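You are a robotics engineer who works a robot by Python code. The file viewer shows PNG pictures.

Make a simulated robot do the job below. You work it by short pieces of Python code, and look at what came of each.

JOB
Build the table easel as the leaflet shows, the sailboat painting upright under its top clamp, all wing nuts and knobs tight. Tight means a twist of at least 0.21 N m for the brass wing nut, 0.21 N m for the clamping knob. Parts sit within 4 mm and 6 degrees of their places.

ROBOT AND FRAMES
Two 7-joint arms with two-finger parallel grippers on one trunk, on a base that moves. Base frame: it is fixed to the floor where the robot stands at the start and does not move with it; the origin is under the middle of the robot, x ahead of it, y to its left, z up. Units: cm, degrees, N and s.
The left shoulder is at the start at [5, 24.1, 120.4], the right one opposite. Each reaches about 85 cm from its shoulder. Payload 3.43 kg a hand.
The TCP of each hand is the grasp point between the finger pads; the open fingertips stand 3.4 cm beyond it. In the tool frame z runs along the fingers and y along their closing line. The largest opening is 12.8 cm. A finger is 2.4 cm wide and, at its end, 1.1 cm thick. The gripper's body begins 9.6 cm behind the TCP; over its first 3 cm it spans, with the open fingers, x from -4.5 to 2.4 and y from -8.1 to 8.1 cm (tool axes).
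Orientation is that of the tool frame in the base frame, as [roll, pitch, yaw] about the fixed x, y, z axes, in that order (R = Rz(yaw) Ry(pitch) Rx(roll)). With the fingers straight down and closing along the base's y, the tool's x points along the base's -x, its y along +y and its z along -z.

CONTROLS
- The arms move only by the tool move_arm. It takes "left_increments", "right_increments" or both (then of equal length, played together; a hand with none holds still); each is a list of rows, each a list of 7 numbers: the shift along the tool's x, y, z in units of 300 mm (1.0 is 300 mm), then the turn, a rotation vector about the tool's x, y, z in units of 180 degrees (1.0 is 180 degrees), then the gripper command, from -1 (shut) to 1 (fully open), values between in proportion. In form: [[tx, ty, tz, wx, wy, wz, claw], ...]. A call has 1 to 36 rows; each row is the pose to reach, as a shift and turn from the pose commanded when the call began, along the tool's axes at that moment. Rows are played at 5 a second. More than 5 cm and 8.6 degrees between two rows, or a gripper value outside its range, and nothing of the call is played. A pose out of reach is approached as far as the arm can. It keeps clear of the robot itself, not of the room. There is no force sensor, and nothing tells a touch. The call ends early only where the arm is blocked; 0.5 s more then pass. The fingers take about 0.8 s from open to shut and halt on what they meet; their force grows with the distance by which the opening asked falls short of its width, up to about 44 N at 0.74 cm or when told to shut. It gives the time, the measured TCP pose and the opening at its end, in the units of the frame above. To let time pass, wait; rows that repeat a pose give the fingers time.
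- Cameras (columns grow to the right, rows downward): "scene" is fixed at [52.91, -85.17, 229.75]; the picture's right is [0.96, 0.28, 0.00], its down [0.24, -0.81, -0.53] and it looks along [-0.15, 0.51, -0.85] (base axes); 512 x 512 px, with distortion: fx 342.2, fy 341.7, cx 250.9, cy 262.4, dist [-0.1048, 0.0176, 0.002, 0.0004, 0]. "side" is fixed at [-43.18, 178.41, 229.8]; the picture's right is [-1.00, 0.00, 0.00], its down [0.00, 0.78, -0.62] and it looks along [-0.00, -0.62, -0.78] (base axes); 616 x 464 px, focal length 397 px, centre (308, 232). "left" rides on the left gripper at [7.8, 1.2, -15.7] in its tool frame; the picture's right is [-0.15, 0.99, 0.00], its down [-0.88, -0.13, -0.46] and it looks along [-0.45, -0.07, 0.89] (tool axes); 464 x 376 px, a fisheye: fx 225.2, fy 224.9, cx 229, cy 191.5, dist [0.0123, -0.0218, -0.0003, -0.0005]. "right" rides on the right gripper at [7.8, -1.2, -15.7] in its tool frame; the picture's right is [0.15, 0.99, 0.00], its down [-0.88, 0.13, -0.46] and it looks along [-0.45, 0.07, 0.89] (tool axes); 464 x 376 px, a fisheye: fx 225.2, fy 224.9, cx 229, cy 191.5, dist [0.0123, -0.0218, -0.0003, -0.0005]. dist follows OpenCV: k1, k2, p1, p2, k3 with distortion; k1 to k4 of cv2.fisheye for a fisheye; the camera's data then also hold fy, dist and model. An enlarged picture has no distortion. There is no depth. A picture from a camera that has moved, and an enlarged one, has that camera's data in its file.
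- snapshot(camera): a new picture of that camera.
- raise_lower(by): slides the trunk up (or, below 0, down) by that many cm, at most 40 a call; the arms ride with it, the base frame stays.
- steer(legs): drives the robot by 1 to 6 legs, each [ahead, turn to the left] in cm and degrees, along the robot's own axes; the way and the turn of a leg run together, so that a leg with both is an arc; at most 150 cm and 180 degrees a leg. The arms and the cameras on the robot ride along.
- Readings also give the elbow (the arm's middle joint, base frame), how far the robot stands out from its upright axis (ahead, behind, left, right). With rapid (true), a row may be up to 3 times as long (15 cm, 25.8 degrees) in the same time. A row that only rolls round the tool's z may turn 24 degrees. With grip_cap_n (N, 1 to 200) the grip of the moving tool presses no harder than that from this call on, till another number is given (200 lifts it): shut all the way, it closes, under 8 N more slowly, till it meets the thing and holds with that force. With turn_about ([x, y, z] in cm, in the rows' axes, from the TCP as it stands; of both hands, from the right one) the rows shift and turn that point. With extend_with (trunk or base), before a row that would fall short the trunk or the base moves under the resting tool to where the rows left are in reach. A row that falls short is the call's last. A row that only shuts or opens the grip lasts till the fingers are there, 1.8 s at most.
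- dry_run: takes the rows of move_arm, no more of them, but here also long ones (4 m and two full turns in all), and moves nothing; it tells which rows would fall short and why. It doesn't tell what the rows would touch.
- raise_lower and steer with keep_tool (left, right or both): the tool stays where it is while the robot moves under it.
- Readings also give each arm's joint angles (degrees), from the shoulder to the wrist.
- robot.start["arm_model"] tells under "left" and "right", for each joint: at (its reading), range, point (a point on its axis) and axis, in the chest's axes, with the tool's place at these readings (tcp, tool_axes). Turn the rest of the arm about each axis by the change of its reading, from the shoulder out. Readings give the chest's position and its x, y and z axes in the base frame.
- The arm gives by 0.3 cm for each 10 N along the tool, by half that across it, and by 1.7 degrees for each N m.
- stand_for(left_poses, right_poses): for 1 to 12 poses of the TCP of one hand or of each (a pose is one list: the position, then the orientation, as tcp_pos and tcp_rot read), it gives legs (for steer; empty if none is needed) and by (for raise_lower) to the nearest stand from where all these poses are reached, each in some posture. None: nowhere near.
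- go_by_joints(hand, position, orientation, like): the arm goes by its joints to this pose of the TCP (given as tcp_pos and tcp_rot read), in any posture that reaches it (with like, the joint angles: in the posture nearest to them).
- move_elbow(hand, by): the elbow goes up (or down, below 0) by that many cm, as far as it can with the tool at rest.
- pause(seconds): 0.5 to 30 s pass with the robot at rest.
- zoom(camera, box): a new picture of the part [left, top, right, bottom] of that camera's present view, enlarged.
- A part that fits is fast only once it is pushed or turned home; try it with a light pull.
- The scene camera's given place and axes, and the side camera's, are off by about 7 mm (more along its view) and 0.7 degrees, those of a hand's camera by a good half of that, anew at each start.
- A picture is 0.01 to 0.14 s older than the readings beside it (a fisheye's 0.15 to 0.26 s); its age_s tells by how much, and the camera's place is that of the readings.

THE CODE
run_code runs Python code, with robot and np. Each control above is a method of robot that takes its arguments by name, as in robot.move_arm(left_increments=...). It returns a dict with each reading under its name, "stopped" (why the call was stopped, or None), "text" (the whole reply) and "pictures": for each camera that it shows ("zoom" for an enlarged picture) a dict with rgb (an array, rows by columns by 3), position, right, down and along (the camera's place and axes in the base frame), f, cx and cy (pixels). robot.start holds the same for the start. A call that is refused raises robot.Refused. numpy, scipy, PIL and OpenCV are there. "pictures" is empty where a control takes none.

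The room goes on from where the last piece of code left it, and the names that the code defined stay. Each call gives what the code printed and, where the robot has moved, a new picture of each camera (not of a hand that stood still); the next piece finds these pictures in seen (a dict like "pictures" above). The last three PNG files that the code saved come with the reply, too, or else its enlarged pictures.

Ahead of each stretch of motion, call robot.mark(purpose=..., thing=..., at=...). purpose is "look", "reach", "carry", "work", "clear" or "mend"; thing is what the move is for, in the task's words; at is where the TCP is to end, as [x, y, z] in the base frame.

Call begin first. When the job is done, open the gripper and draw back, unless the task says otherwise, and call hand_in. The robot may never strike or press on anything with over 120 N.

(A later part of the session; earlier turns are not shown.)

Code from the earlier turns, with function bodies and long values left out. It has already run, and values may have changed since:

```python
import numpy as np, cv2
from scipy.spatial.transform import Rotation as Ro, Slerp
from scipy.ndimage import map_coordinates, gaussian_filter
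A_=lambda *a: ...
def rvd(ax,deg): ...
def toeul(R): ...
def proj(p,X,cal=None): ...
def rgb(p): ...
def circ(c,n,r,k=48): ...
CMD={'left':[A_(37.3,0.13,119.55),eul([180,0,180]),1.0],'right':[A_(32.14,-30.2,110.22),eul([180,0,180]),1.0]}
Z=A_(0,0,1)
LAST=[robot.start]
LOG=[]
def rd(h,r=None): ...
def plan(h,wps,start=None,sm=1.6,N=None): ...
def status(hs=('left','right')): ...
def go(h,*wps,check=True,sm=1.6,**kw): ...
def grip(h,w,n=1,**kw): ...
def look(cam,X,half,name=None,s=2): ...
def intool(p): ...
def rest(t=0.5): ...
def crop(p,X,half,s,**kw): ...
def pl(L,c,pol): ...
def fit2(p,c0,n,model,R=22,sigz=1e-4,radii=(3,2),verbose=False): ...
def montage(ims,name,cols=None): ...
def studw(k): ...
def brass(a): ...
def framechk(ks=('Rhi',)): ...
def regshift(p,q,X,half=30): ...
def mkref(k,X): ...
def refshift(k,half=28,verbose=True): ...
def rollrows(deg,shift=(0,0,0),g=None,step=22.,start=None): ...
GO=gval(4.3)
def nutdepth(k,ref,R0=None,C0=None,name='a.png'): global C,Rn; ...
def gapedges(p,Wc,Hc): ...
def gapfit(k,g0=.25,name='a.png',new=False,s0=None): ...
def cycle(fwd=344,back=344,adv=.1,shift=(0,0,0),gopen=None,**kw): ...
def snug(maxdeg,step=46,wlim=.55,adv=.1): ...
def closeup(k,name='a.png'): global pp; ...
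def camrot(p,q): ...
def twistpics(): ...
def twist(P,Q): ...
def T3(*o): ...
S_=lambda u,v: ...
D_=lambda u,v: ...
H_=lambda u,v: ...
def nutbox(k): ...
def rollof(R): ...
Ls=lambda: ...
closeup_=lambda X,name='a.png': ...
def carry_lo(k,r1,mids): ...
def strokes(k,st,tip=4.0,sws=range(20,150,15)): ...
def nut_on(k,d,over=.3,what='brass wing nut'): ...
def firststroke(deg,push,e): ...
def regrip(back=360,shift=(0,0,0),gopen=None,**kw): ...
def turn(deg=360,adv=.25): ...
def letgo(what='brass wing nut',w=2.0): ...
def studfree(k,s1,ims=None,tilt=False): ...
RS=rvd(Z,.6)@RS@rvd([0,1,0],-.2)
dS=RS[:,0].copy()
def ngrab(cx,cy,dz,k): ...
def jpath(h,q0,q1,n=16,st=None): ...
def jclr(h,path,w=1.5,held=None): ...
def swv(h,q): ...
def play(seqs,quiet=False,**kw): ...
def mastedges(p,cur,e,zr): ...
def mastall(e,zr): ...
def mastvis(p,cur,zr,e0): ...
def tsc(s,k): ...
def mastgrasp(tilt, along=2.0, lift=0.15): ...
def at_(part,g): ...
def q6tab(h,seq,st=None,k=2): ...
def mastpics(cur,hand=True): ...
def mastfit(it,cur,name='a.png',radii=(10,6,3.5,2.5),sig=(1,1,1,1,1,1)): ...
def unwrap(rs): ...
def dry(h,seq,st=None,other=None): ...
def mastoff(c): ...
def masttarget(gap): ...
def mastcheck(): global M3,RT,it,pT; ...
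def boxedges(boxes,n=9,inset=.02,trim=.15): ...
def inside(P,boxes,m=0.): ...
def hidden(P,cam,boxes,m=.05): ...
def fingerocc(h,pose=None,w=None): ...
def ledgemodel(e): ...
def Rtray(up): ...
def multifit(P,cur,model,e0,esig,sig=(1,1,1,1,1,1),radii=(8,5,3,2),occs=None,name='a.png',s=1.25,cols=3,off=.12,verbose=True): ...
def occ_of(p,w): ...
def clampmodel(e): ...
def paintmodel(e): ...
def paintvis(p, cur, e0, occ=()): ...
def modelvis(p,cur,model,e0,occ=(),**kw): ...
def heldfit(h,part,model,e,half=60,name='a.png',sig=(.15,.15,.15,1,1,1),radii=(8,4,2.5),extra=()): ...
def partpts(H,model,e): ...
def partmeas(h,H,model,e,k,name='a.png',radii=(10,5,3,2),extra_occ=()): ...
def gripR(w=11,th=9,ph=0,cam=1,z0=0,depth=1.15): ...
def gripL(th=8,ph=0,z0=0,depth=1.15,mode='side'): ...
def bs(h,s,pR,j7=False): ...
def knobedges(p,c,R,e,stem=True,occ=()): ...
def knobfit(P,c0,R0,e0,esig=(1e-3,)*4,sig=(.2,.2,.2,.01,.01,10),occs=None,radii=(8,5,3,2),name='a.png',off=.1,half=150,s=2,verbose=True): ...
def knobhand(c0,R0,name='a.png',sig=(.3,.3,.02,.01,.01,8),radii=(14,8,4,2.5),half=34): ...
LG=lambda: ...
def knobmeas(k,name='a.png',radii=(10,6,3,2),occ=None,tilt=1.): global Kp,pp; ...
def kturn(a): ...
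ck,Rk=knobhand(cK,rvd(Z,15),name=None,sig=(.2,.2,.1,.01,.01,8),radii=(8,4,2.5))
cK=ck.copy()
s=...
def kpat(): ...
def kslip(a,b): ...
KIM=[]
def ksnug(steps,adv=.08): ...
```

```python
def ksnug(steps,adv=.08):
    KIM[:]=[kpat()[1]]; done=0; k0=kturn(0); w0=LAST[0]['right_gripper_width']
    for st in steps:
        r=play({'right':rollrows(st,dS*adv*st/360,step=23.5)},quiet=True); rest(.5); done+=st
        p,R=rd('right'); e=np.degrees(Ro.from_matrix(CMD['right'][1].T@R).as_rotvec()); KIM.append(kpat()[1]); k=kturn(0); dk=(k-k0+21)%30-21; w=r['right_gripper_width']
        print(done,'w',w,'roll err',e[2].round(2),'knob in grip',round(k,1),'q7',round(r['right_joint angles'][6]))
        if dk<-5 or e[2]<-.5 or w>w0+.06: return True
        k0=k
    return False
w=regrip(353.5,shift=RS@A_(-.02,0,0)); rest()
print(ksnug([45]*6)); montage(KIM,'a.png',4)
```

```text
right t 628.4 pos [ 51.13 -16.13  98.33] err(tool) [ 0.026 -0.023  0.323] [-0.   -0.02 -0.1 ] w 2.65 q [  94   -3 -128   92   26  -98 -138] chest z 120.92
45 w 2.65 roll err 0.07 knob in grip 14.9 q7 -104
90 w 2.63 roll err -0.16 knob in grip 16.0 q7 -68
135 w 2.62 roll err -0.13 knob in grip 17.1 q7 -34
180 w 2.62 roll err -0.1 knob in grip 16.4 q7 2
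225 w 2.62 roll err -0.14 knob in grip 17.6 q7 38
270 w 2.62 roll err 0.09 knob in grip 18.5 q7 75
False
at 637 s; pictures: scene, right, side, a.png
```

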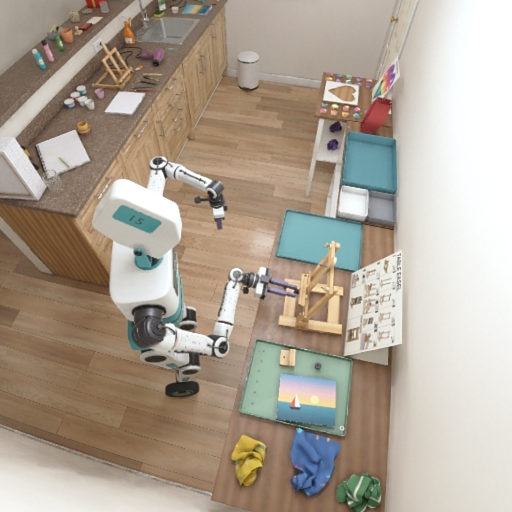

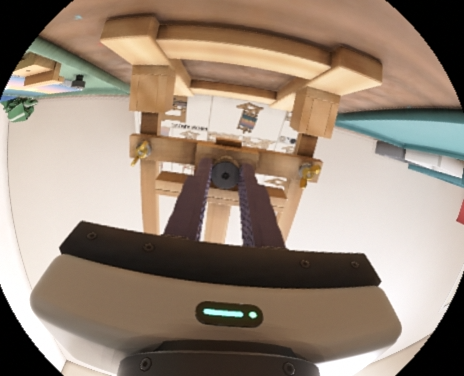

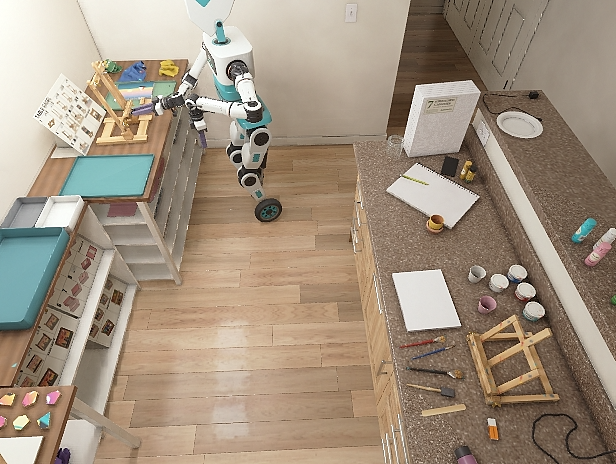

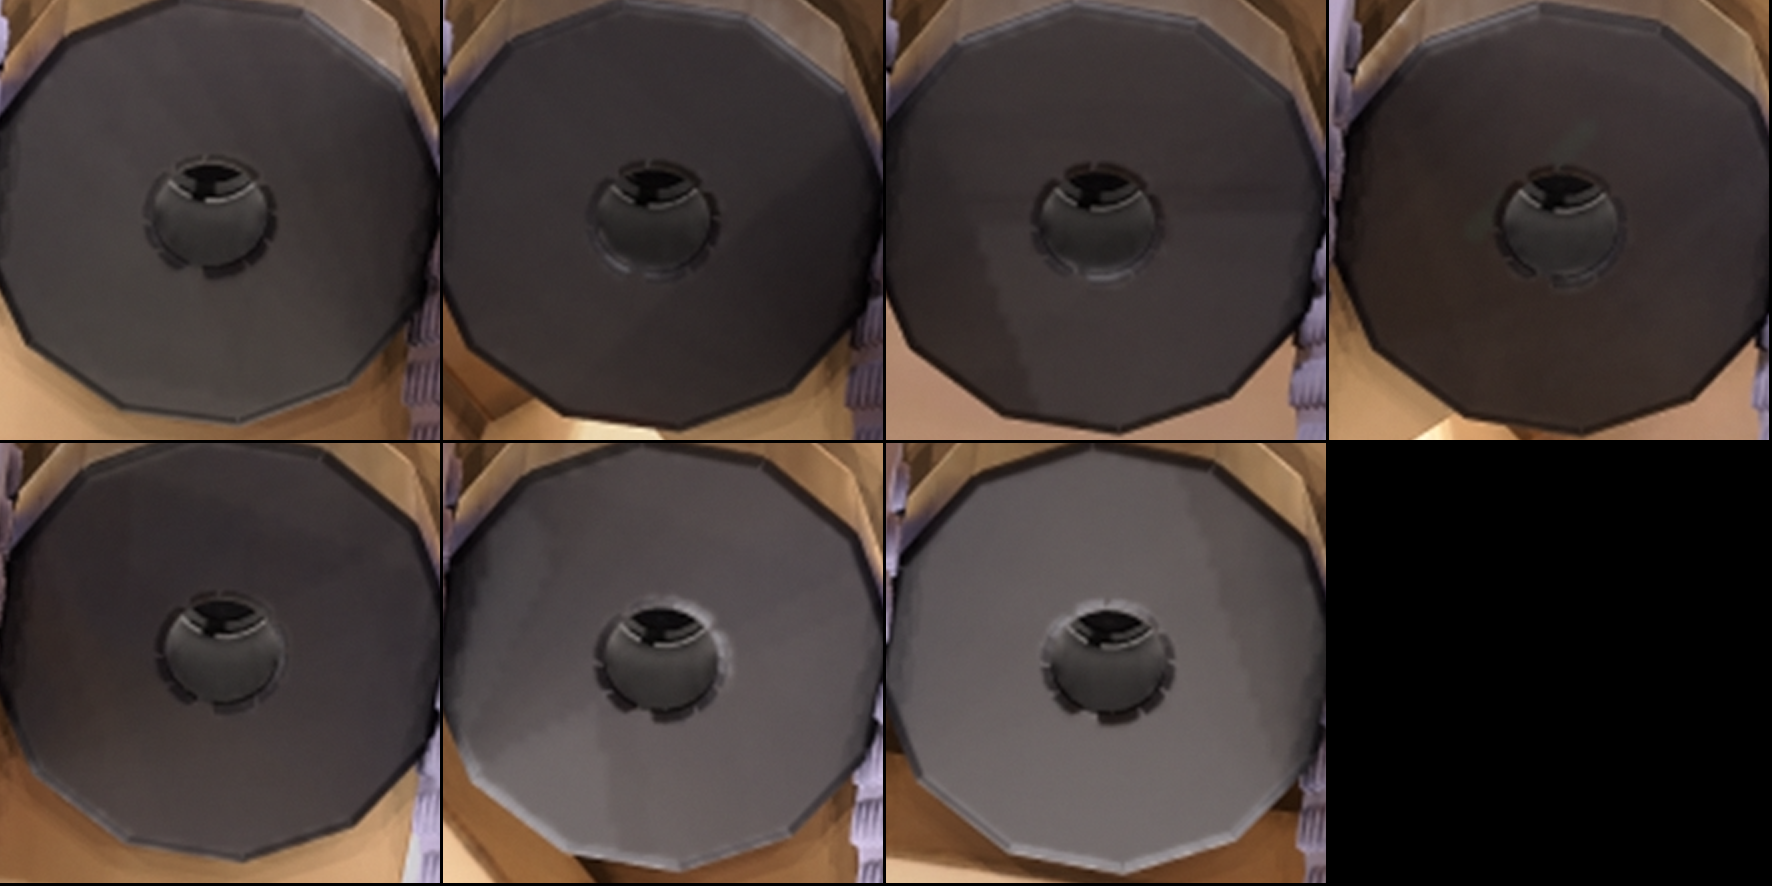

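```python
import inspect
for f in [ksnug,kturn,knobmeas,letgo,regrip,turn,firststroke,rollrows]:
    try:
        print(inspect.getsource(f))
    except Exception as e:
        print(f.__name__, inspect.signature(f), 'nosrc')
```

```text
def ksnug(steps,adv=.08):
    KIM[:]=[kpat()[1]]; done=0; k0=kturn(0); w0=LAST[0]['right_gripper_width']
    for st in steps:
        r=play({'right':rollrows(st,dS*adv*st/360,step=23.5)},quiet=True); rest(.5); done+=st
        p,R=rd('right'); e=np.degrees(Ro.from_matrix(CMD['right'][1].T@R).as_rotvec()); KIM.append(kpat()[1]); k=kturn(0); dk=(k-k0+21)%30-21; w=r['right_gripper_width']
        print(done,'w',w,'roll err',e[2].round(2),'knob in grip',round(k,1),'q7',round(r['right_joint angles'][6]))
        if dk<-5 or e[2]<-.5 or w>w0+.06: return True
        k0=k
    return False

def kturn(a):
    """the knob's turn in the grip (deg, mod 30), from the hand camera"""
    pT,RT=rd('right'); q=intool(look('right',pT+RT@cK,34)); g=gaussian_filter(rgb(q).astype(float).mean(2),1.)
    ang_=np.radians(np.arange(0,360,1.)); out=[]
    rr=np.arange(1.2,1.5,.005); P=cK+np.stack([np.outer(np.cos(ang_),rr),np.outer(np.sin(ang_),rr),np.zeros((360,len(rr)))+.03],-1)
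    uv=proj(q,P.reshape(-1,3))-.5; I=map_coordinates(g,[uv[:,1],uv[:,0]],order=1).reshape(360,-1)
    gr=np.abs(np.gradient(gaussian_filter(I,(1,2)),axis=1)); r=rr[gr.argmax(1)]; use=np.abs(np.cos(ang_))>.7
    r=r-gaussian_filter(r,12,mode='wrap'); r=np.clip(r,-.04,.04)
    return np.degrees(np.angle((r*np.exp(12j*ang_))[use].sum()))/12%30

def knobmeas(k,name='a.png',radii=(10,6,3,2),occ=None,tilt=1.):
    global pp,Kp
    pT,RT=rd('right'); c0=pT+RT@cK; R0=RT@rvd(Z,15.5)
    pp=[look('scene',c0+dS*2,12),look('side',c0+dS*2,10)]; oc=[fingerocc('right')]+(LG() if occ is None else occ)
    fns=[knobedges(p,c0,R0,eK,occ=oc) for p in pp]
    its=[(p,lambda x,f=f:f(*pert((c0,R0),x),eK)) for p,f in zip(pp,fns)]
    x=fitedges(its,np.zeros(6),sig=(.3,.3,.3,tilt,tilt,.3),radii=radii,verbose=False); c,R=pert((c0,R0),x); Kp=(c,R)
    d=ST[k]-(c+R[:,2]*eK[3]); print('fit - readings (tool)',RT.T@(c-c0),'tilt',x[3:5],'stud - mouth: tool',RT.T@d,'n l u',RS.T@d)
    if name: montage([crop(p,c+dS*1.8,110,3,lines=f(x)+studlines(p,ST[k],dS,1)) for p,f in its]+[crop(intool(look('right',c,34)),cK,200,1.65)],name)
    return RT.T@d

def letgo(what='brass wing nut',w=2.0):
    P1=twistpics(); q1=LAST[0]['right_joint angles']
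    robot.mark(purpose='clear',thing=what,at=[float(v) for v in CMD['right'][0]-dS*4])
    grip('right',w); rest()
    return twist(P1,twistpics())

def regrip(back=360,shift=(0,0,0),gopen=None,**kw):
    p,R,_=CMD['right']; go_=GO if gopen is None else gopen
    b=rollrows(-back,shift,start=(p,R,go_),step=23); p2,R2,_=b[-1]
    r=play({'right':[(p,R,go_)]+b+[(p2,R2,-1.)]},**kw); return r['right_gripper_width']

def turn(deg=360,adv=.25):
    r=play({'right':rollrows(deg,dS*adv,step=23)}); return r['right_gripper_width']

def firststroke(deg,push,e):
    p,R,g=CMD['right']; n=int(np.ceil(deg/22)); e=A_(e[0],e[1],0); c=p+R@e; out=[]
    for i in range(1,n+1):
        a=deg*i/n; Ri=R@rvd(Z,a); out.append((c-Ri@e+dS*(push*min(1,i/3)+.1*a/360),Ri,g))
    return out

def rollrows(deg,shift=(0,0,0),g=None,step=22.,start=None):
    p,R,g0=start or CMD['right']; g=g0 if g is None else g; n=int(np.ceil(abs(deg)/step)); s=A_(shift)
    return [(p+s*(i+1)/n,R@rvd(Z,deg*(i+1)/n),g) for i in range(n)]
at 637 s; pictures: none, as the robot has not moved
```

```python
d=knobmeas('Clo'); print(d)
print(status() if callable(status) else '')
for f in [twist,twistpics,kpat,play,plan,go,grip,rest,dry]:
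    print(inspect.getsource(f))
```

```text
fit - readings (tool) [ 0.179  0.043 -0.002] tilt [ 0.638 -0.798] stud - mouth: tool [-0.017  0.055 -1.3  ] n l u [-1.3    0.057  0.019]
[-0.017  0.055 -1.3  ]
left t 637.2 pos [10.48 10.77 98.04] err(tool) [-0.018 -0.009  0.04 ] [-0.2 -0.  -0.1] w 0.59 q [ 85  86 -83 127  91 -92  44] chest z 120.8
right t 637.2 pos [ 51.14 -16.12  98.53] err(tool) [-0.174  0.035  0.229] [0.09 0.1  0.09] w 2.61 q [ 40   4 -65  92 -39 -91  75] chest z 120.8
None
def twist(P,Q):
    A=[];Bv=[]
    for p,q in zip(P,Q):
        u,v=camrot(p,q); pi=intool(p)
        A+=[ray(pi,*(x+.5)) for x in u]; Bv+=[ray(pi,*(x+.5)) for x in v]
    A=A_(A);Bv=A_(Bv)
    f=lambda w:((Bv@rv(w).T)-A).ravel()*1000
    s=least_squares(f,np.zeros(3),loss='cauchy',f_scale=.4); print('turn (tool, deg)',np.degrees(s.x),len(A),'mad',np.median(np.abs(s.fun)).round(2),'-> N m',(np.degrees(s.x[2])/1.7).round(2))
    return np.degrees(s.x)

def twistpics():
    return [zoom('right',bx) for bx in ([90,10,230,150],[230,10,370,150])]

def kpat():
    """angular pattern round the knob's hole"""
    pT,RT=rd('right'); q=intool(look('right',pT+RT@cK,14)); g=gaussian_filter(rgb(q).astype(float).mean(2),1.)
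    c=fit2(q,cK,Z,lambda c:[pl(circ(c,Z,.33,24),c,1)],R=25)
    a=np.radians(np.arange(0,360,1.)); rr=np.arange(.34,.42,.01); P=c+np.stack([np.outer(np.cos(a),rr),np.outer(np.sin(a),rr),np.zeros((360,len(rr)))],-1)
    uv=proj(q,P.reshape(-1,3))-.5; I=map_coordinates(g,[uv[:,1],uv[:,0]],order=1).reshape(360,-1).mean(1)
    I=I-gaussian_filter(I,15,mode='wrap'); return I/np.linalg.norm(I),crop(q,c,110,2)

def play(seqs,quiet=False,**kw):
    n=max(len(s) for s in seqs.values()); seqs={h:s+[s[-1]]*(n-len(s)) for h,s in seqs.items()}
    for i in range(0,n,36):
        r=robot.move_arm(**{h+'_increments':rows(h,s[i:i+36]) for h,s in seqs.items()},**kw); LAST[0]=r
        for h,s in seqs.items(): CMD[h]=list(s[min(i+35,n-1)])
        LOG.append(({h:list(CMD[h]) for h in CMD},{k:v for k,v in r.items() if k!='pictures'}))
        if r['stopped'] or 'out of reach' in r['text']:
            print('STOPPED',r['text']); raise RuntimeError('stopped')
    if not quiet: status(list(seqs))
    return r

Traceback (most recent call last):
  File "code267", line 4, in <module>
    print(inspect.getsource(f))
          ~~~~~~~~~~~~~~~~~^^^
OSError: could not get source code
at 637 s; pictures: a.png
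```

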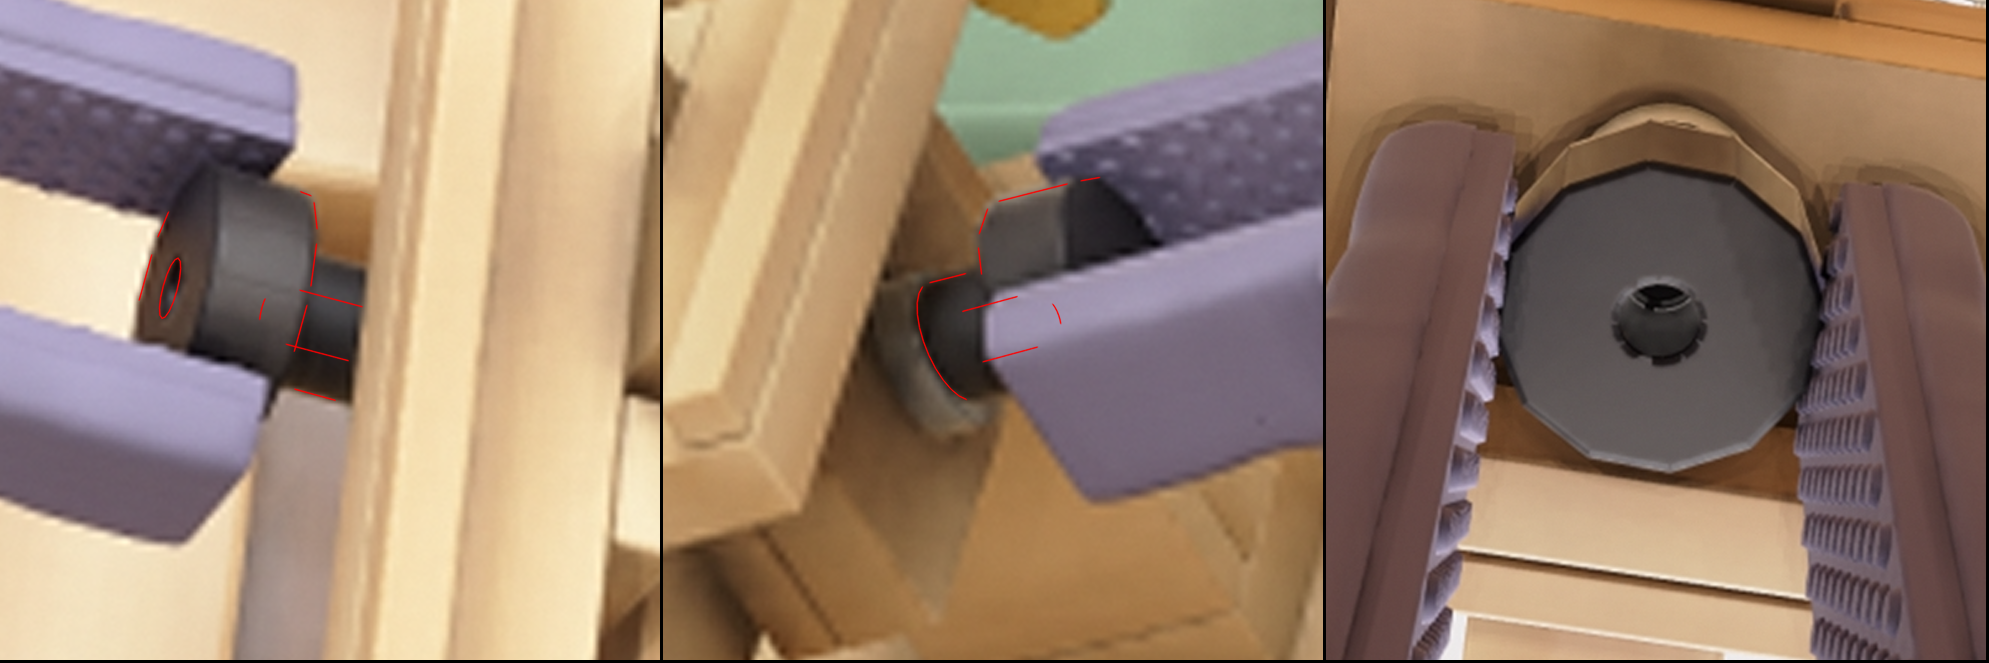

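```python
robot.mark(purpose='work',thing='clamping knob',at=[float(v) for v in CMD['right'][0]])
s=ksnug([40,40]); print(s); montage(KIM,'a.png'); status(['right'])
```

```text
40 w 2.61 roll err 0.0 knob in grip 19.8 q7 109
80 w 2.61 roll err -0.14 knob in grip 20.2 q7 144
False
right t 639.7 pos [ 51.16 -16.14  98.52] err(tool) [-0.016  0.168  0.231] [ 0.11 -0.05 -0.14] w 2.6 q [ 27  -5 -49  92 -52 -80 144] chest z 120.8
at 640 s; pictures: scene, right, side, a.png
```

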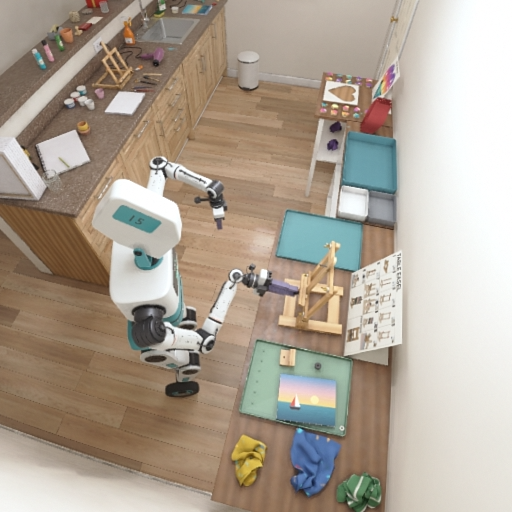

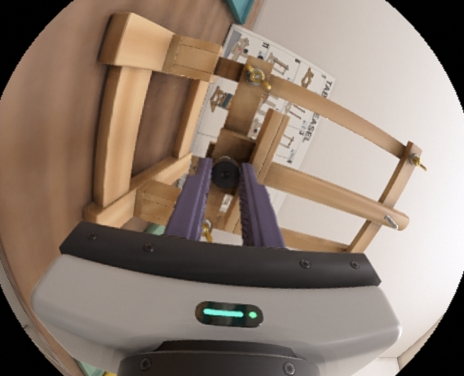

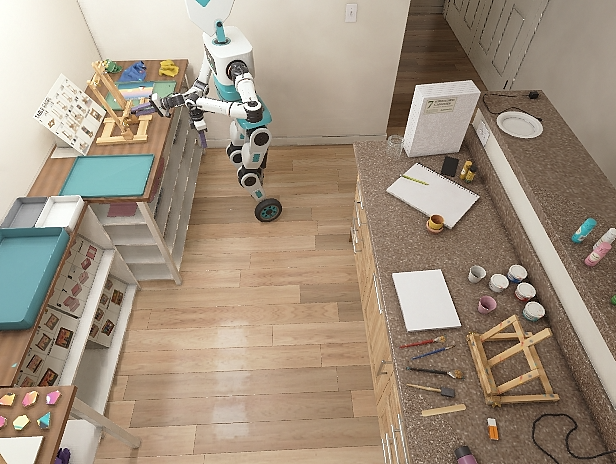

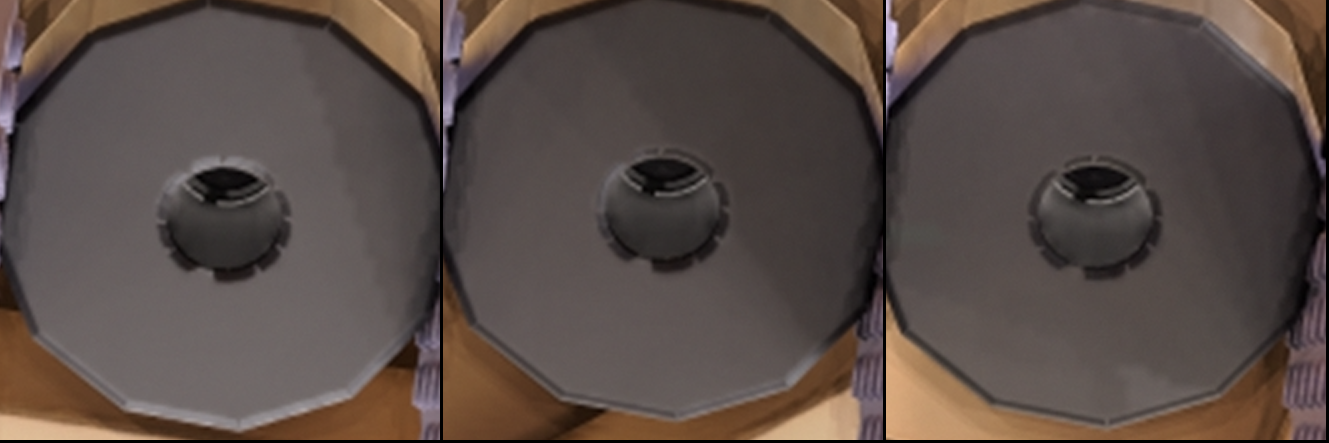

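```python
print(GO)
w=regrip(325,shift=-dS*.0); rest(); print(w, kturn(0))
s=ksnug([45,45]); print(s); montage(KIM,'a.png'); status(['right'])
```

```text
-0.3281250000000001
right t 645.3 pos [ 50.94 -16.17  98.45] err(tool) [0.026 0.044 0.03 ] [-0.12 -0.09  0.18] w 2.65 q [  89    1 -122   92   20 -100 -119] chest z 120.8
2.65 13.249885179997023
45 w 2.56 roll err -0.07 knob in grip 6.3 q7 -84
True
right t 647.4 pos [ 51.01 -16.03  98.51] err(tool) [ 0.167 -0.085  0.088] [-0.05  0.02 -0.07] w 2.56 q [  81    5 -112   92    9 -103  -84] chest z 120.97
at 647 s; pictures: scene, right, side, a.png
```

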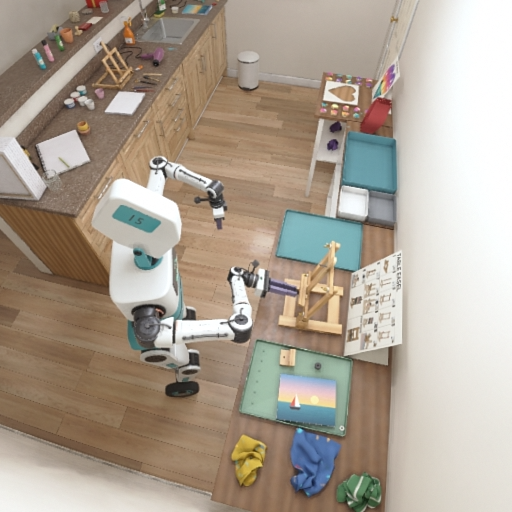

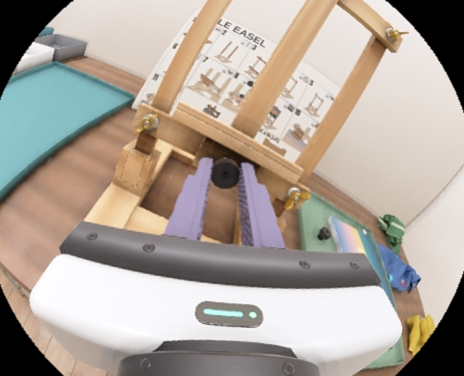

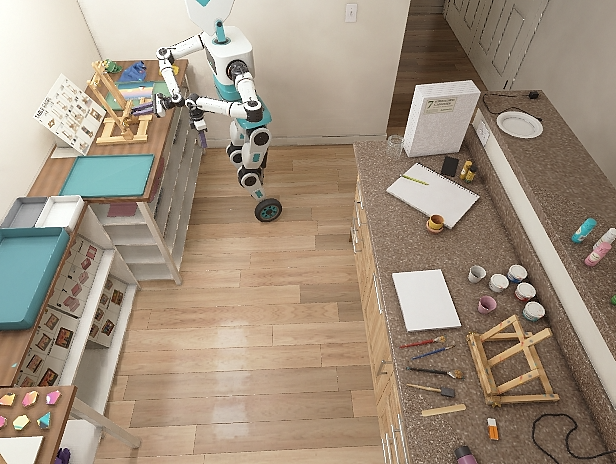

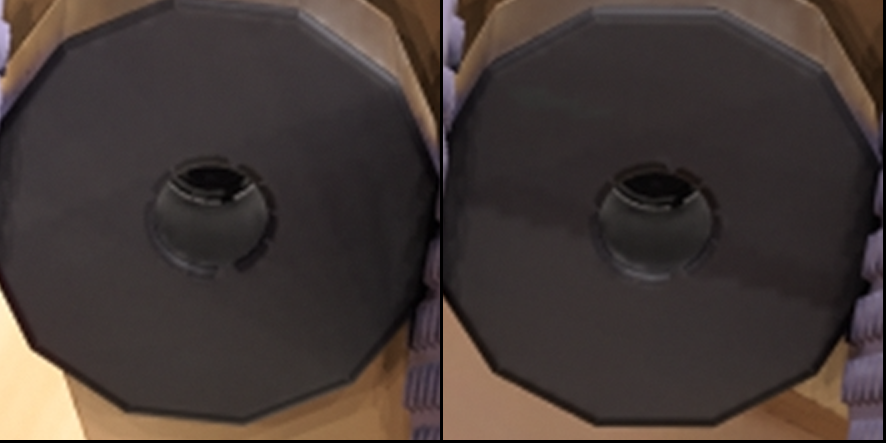

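```python
s=ksnug([45,45,45]); print(s); montage(KIM,'a.png'); status(['right'])
```

```text
45 w 2.56 roll err 0.18 knob in grip 7.4 q7 -50
90 w 2.72 roll err -0.24 knob in grip 18.6 q7 -15
True
right t 650.3 pos [ 50.95 -16.26  98.41] err(tool) [0.085 0.017 0.01 ] [-0.2   0.32 -0.24] w 2.72 q [  61    8  -89   92  -15 -102  -15] chest z 120.83
at 650 s; pictures: scene, right, side, a.png
```

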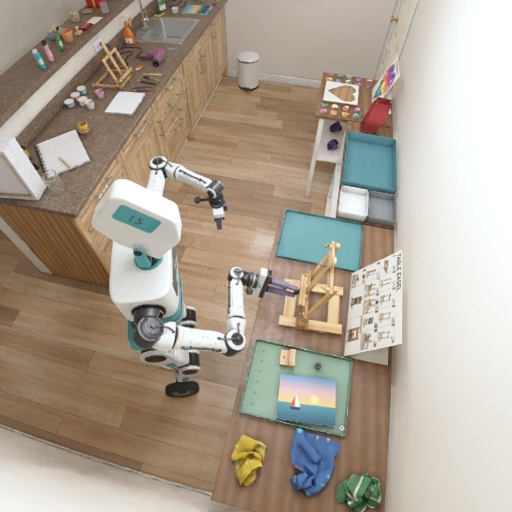

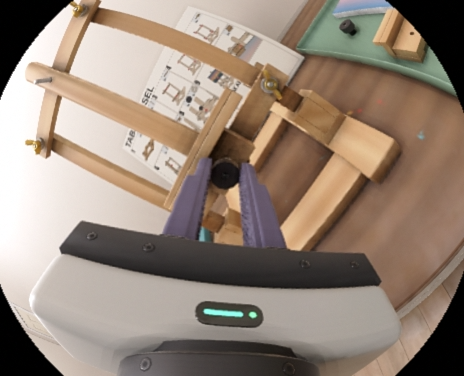

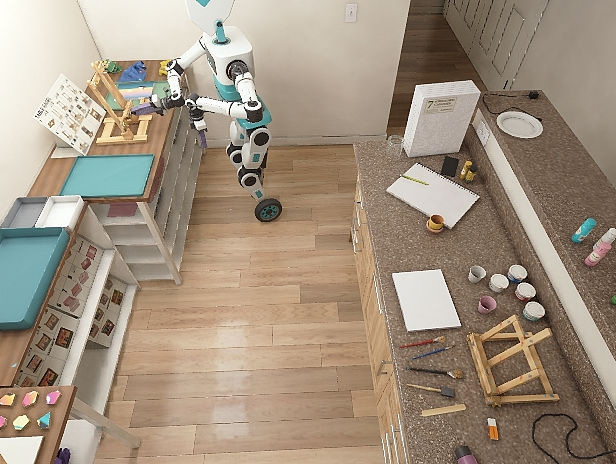

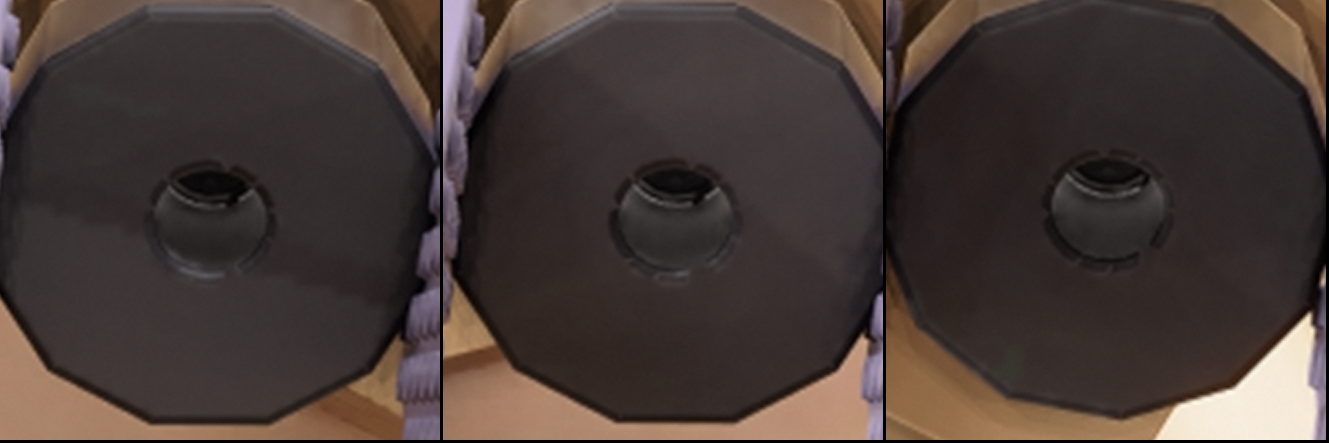

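```python
k0=kturn(0); KIM[:]=[kpat()[1]]
r=play({'right':[tuple(CMD['right'])]+rollrows(20,step=7)},grip_cap_n=16); rest(.5)
KIM.append(kpat()[1]); print(k0,kturn(0)); montage(KIM,'a.png'); status(['right'])
```

```text
right t 651.9 pos [ 50.99 -16.26  98.39] err(tool) [ 0.089 -0.002  0.053] [-0.4   0.03  0.31] w 2.63 q [  57    8  -84   92  -19 -100    1] chest z 120.78
18.633100216825063 28.515850395325238
right t 652.4 pos [ 50.99 -16.26  98.39] err(tool) [ 0.089 -0.002  0.053] [-0.4   0.05  0.22] w 2.63 q [  57    8  -84   92  -19 -100    1] chest z 120.78
at 652 s; pictures: scene, right, side, a.png
```

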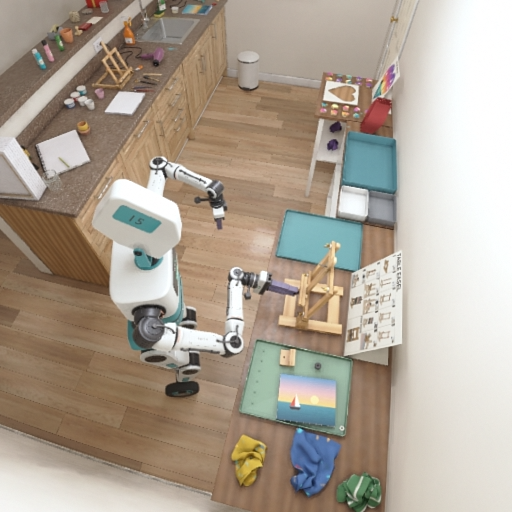

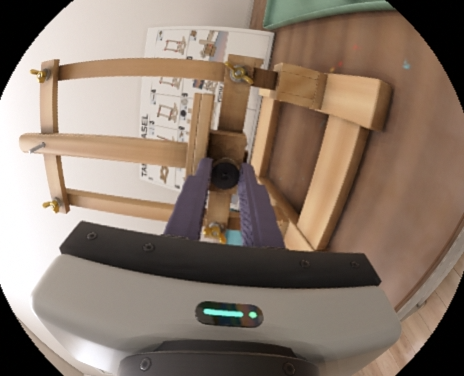

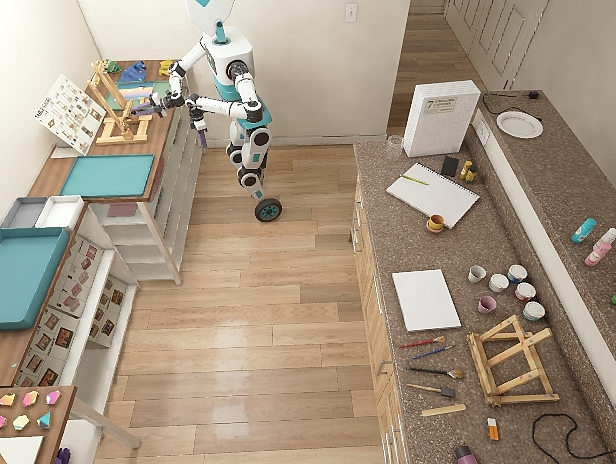

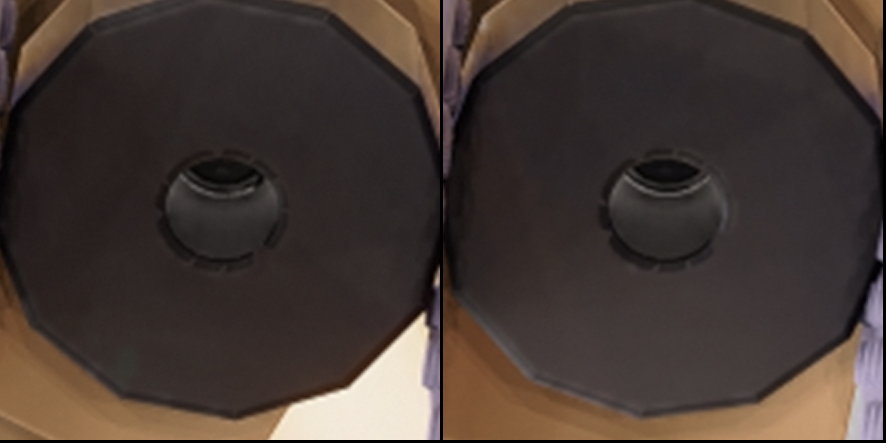

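```python
t=letgo('clamping knob',w=4); status(['right'])
```

```text
right t 653.3 pos [ 51.09 -16.13  98.67] err(tool) [-0.03  -0.3    0.101] [ 0.2   0.14 -0.17] w 4.0 q [  58    8  -85   92  -20 -100    1] chest z 120.79
turn (tool, deg) [ 0.612 -0.014 -0.332] 373 mad 0.37 -> N m -0.2
right t 653.8 pos [ 51.07 -16.12  98.64] err(tool) [-0.042 -0.266  0.089] [ 0.2   0.04 -0.2 ] w 4.0 q [  58    8  -85   92  -20 -100    1] chest z 120.78
at 654 s; pictures: scene, right, side, 2001_zoom.png, 2004_zoom.png, 2005_zoom.png
```

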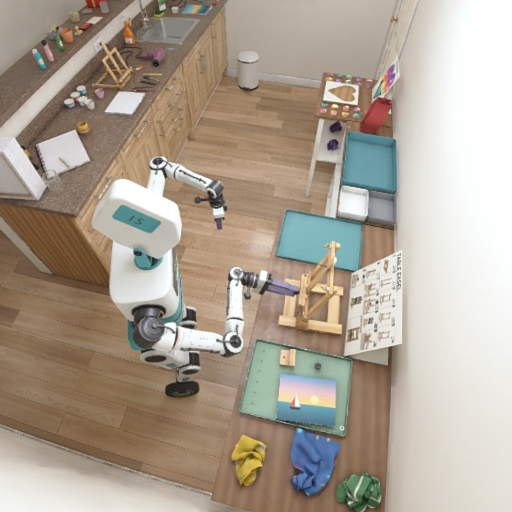

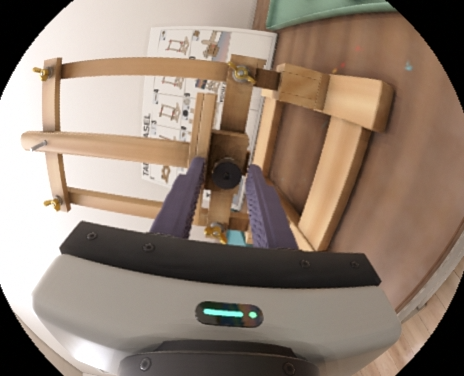

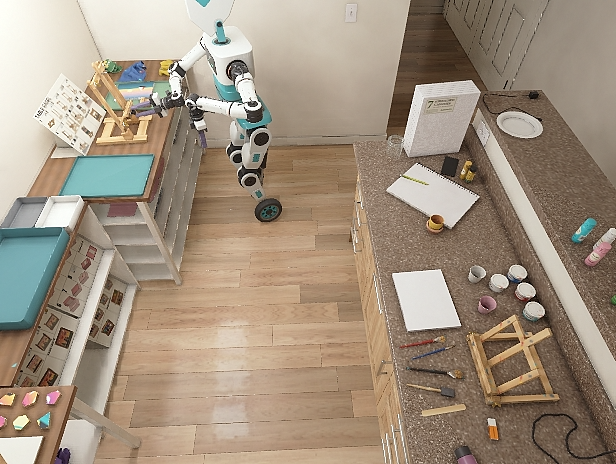

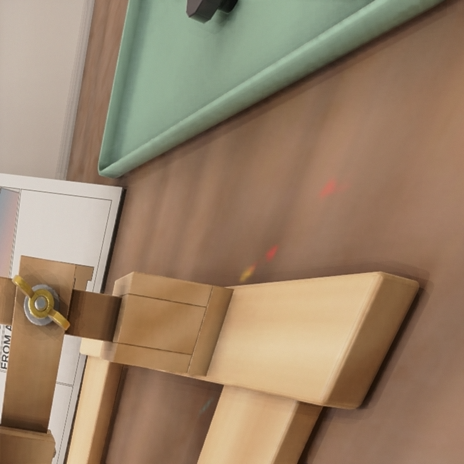

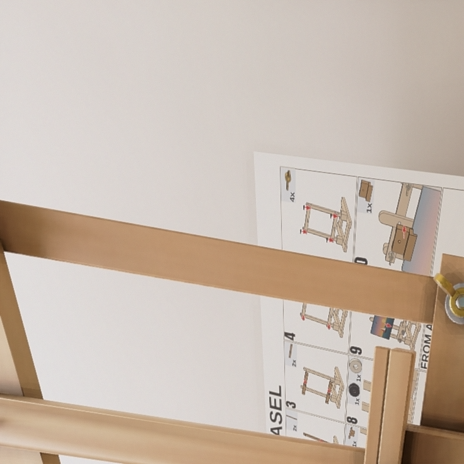

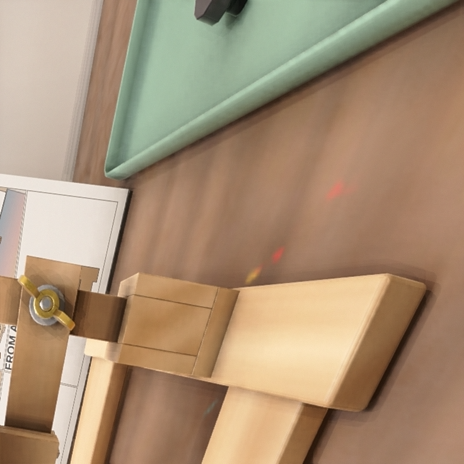

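```python
for c,r in LOG[-12:]:
    p,R,g=c['right']; 
    print(r.get('time',r.get('t')), np.round(r['right_joint angles'],2), r['right_gripper_width'], r['right_tcp_pos'] if 'right_tcp_pos' in r else '', r['right_tcp_rot'] if 'right_tcp_rot' in r else '', np.round(toeul(R),2))
print(LAST[0]['text'])
print([ (j['axis'],j['point']) for j in robot.start['arm_model']['right']['joints']] if 'joints' in robot.start['arm_model']['right'] else robot.start['arm_model']['right'])
```

```text
None [  66.3    8.5  -95.2   91.8   -9.1 -102.2  -34.3] 2.62 [51.11, -16.13, 98.53] [-107.8, -43.6, -71.8] [-107.68  -43.61  -71.91]
None [  57.6    8.5  -85.1   92.   -19.1 -100.1    1.9] 2.62 [51.13, -16.13, 98.53] [-102.9, 0.4, -84.3] [-102.7     0.    -84.31]
None [ 48.5   6.7 -74.5  91.8 -29.2 -96.5  37.7] 2.62 [51.13, -16.12, 98.53] [-108.0, 43.5, -97.1] [-107.68   43.61  -96.7 ]
None [ 39.9   3.5 -64.7  91.7 -38.8 -91.1  75.2] 2.62 [51.14, -16.11, 98.52] [180.0, 77.5, -174.5] [ 180.     77.3  -174.31]
None [ 33.2  -0.3 -56.5  91.9 -45.8 -85.7 109. ] 2.61 [51.16, -16.12, 98.55] [109.8, 48.2, 110.6] [109.32  48.36 110.38]
None [ 27.1  -4.8 -49.3  91.9 -52.5 -79.8 144. ] 2.61 [51.17, -16.14, 98.54] [103.3, 9.8, 97.9] [102.89   9.75  97.91]
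None [  89.3    0.6 -121.6   91.9   19.9 -100.2 -119.1] 2.65 [50.94, -16.17, 98.45] [103.9, -24.5, 89.7] [103.96 -24.35  89.84]
None [  80.6    4.8 -111.6   91.6    8.6 -102.6  -83.9] 2.56 [51.01, -16.03, 98.51] [123.2, -66.5, 64.5] [123.38 -66.45  64.56]
None [  70.6    7.7  -99.9   91.7   -3.8 -103.   -49.9] 2.56 [50.99, -16.15, 98.57] [-118.2, -62.1, -59.2] [-118.07  -62.15  -59.06]
None [  61.2    8.4  -89.1   91.6  -15.  -101.5  -15.1] 2.72 [50.95, -16.26, 98.41] [-103.6, -19.8, -80.0] [-103.49  -19.49  -79.73]
None [  57.4    8.5  -84.5   92.   -19.1 -100.1    1.3] 2.63 [50.99, -16.26, 98.39] [-103.1, 0.3, -84.4] [-102.7     0.    -84.31]
None [  57.5    8.3  -84.8   91.7  -19.6 -100.2    1.2] 4.0 [51.09, -16.13, 98.67] [-102.5, -0.2, -84.4] [-102.7     0.    -84.31]
clock: 653.8
left_tcp_pos: [10.44, 10.76, 98.06]
left_tcp_rot: [179.9, 0.0, -152.7]
left_gripper_width: 0.59
left_joint angles: [85.1, 85.8, -83.1, 127.2, 90.9, -91.9, 44.5]
left_elbow: [-18.5, 17.85, 120.58]
right_tcp_pos: [51.07, -16.12, 98.64]
right_tcp_rot: [-102.5, -0.2, -84.3]
right_gripper_width: 4.0
right_joint angles: [57.5, 8.3, -84.8, 91.7, -19.5, -100.2, 1.2]
right_elbow: [34.6, -47.49, 104.14]
trunk travel left (down, up): [-37.9, 2.2]
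robot x, y, heading: [-4.38, -35.73, 24.2]
stands out: [63.2, 28.0, 61.2, 31.9]
chest position: [-4.71, -36.11, 120.78]
chest axes: [[0.9128, 0.4085, 0.0], [-0.4085, 0.9128, 0.0], [0.0, 0.0, 1.0]]
{'at': [-14.06, 118.11, 32.14, 126.89, -58.9, 85.69, -132.89], 'range': [[-66.0, 170.0], [-23.0, 147.0], [-147.0, 147.0], [2.0, 144.0], [-164.0, 164.0], [-115.0, 115.0], [-172.0, 172.0]], 'point': [[5.0, -17.68, 0.0], [5.0, -24.12, 0.0], [6.06, -32.32, 4.25], [10.42, -50.96, 14.67], [18.25, -45.06, 14.98], [32.11, -30.17, 13.45], [32.11, -30.17, 7.95]], 'axis': [[0.0, -1.0, 0.0], [-0.97, 0.0, 0.243], [0.1145, -0.8821, 0.457], [-0.3345, 0.3989, 0.8538], [0.6794, 0.7299, -0.0748], [-0.732, 0.6813, -0.0002], [0.0003, 0.0, -1.0]], 'slides': [False, False, False, False, False, False, False], 'tcp': [32.12, -30.17, -10.15], 'tool_axes': [[-1.0, 0.001, -0.0003], [0.001, 1.0, 0.0], [0.0003, 0.0, -1.0]]}
at 654 s; pictures: none, as the robot has not moved
```

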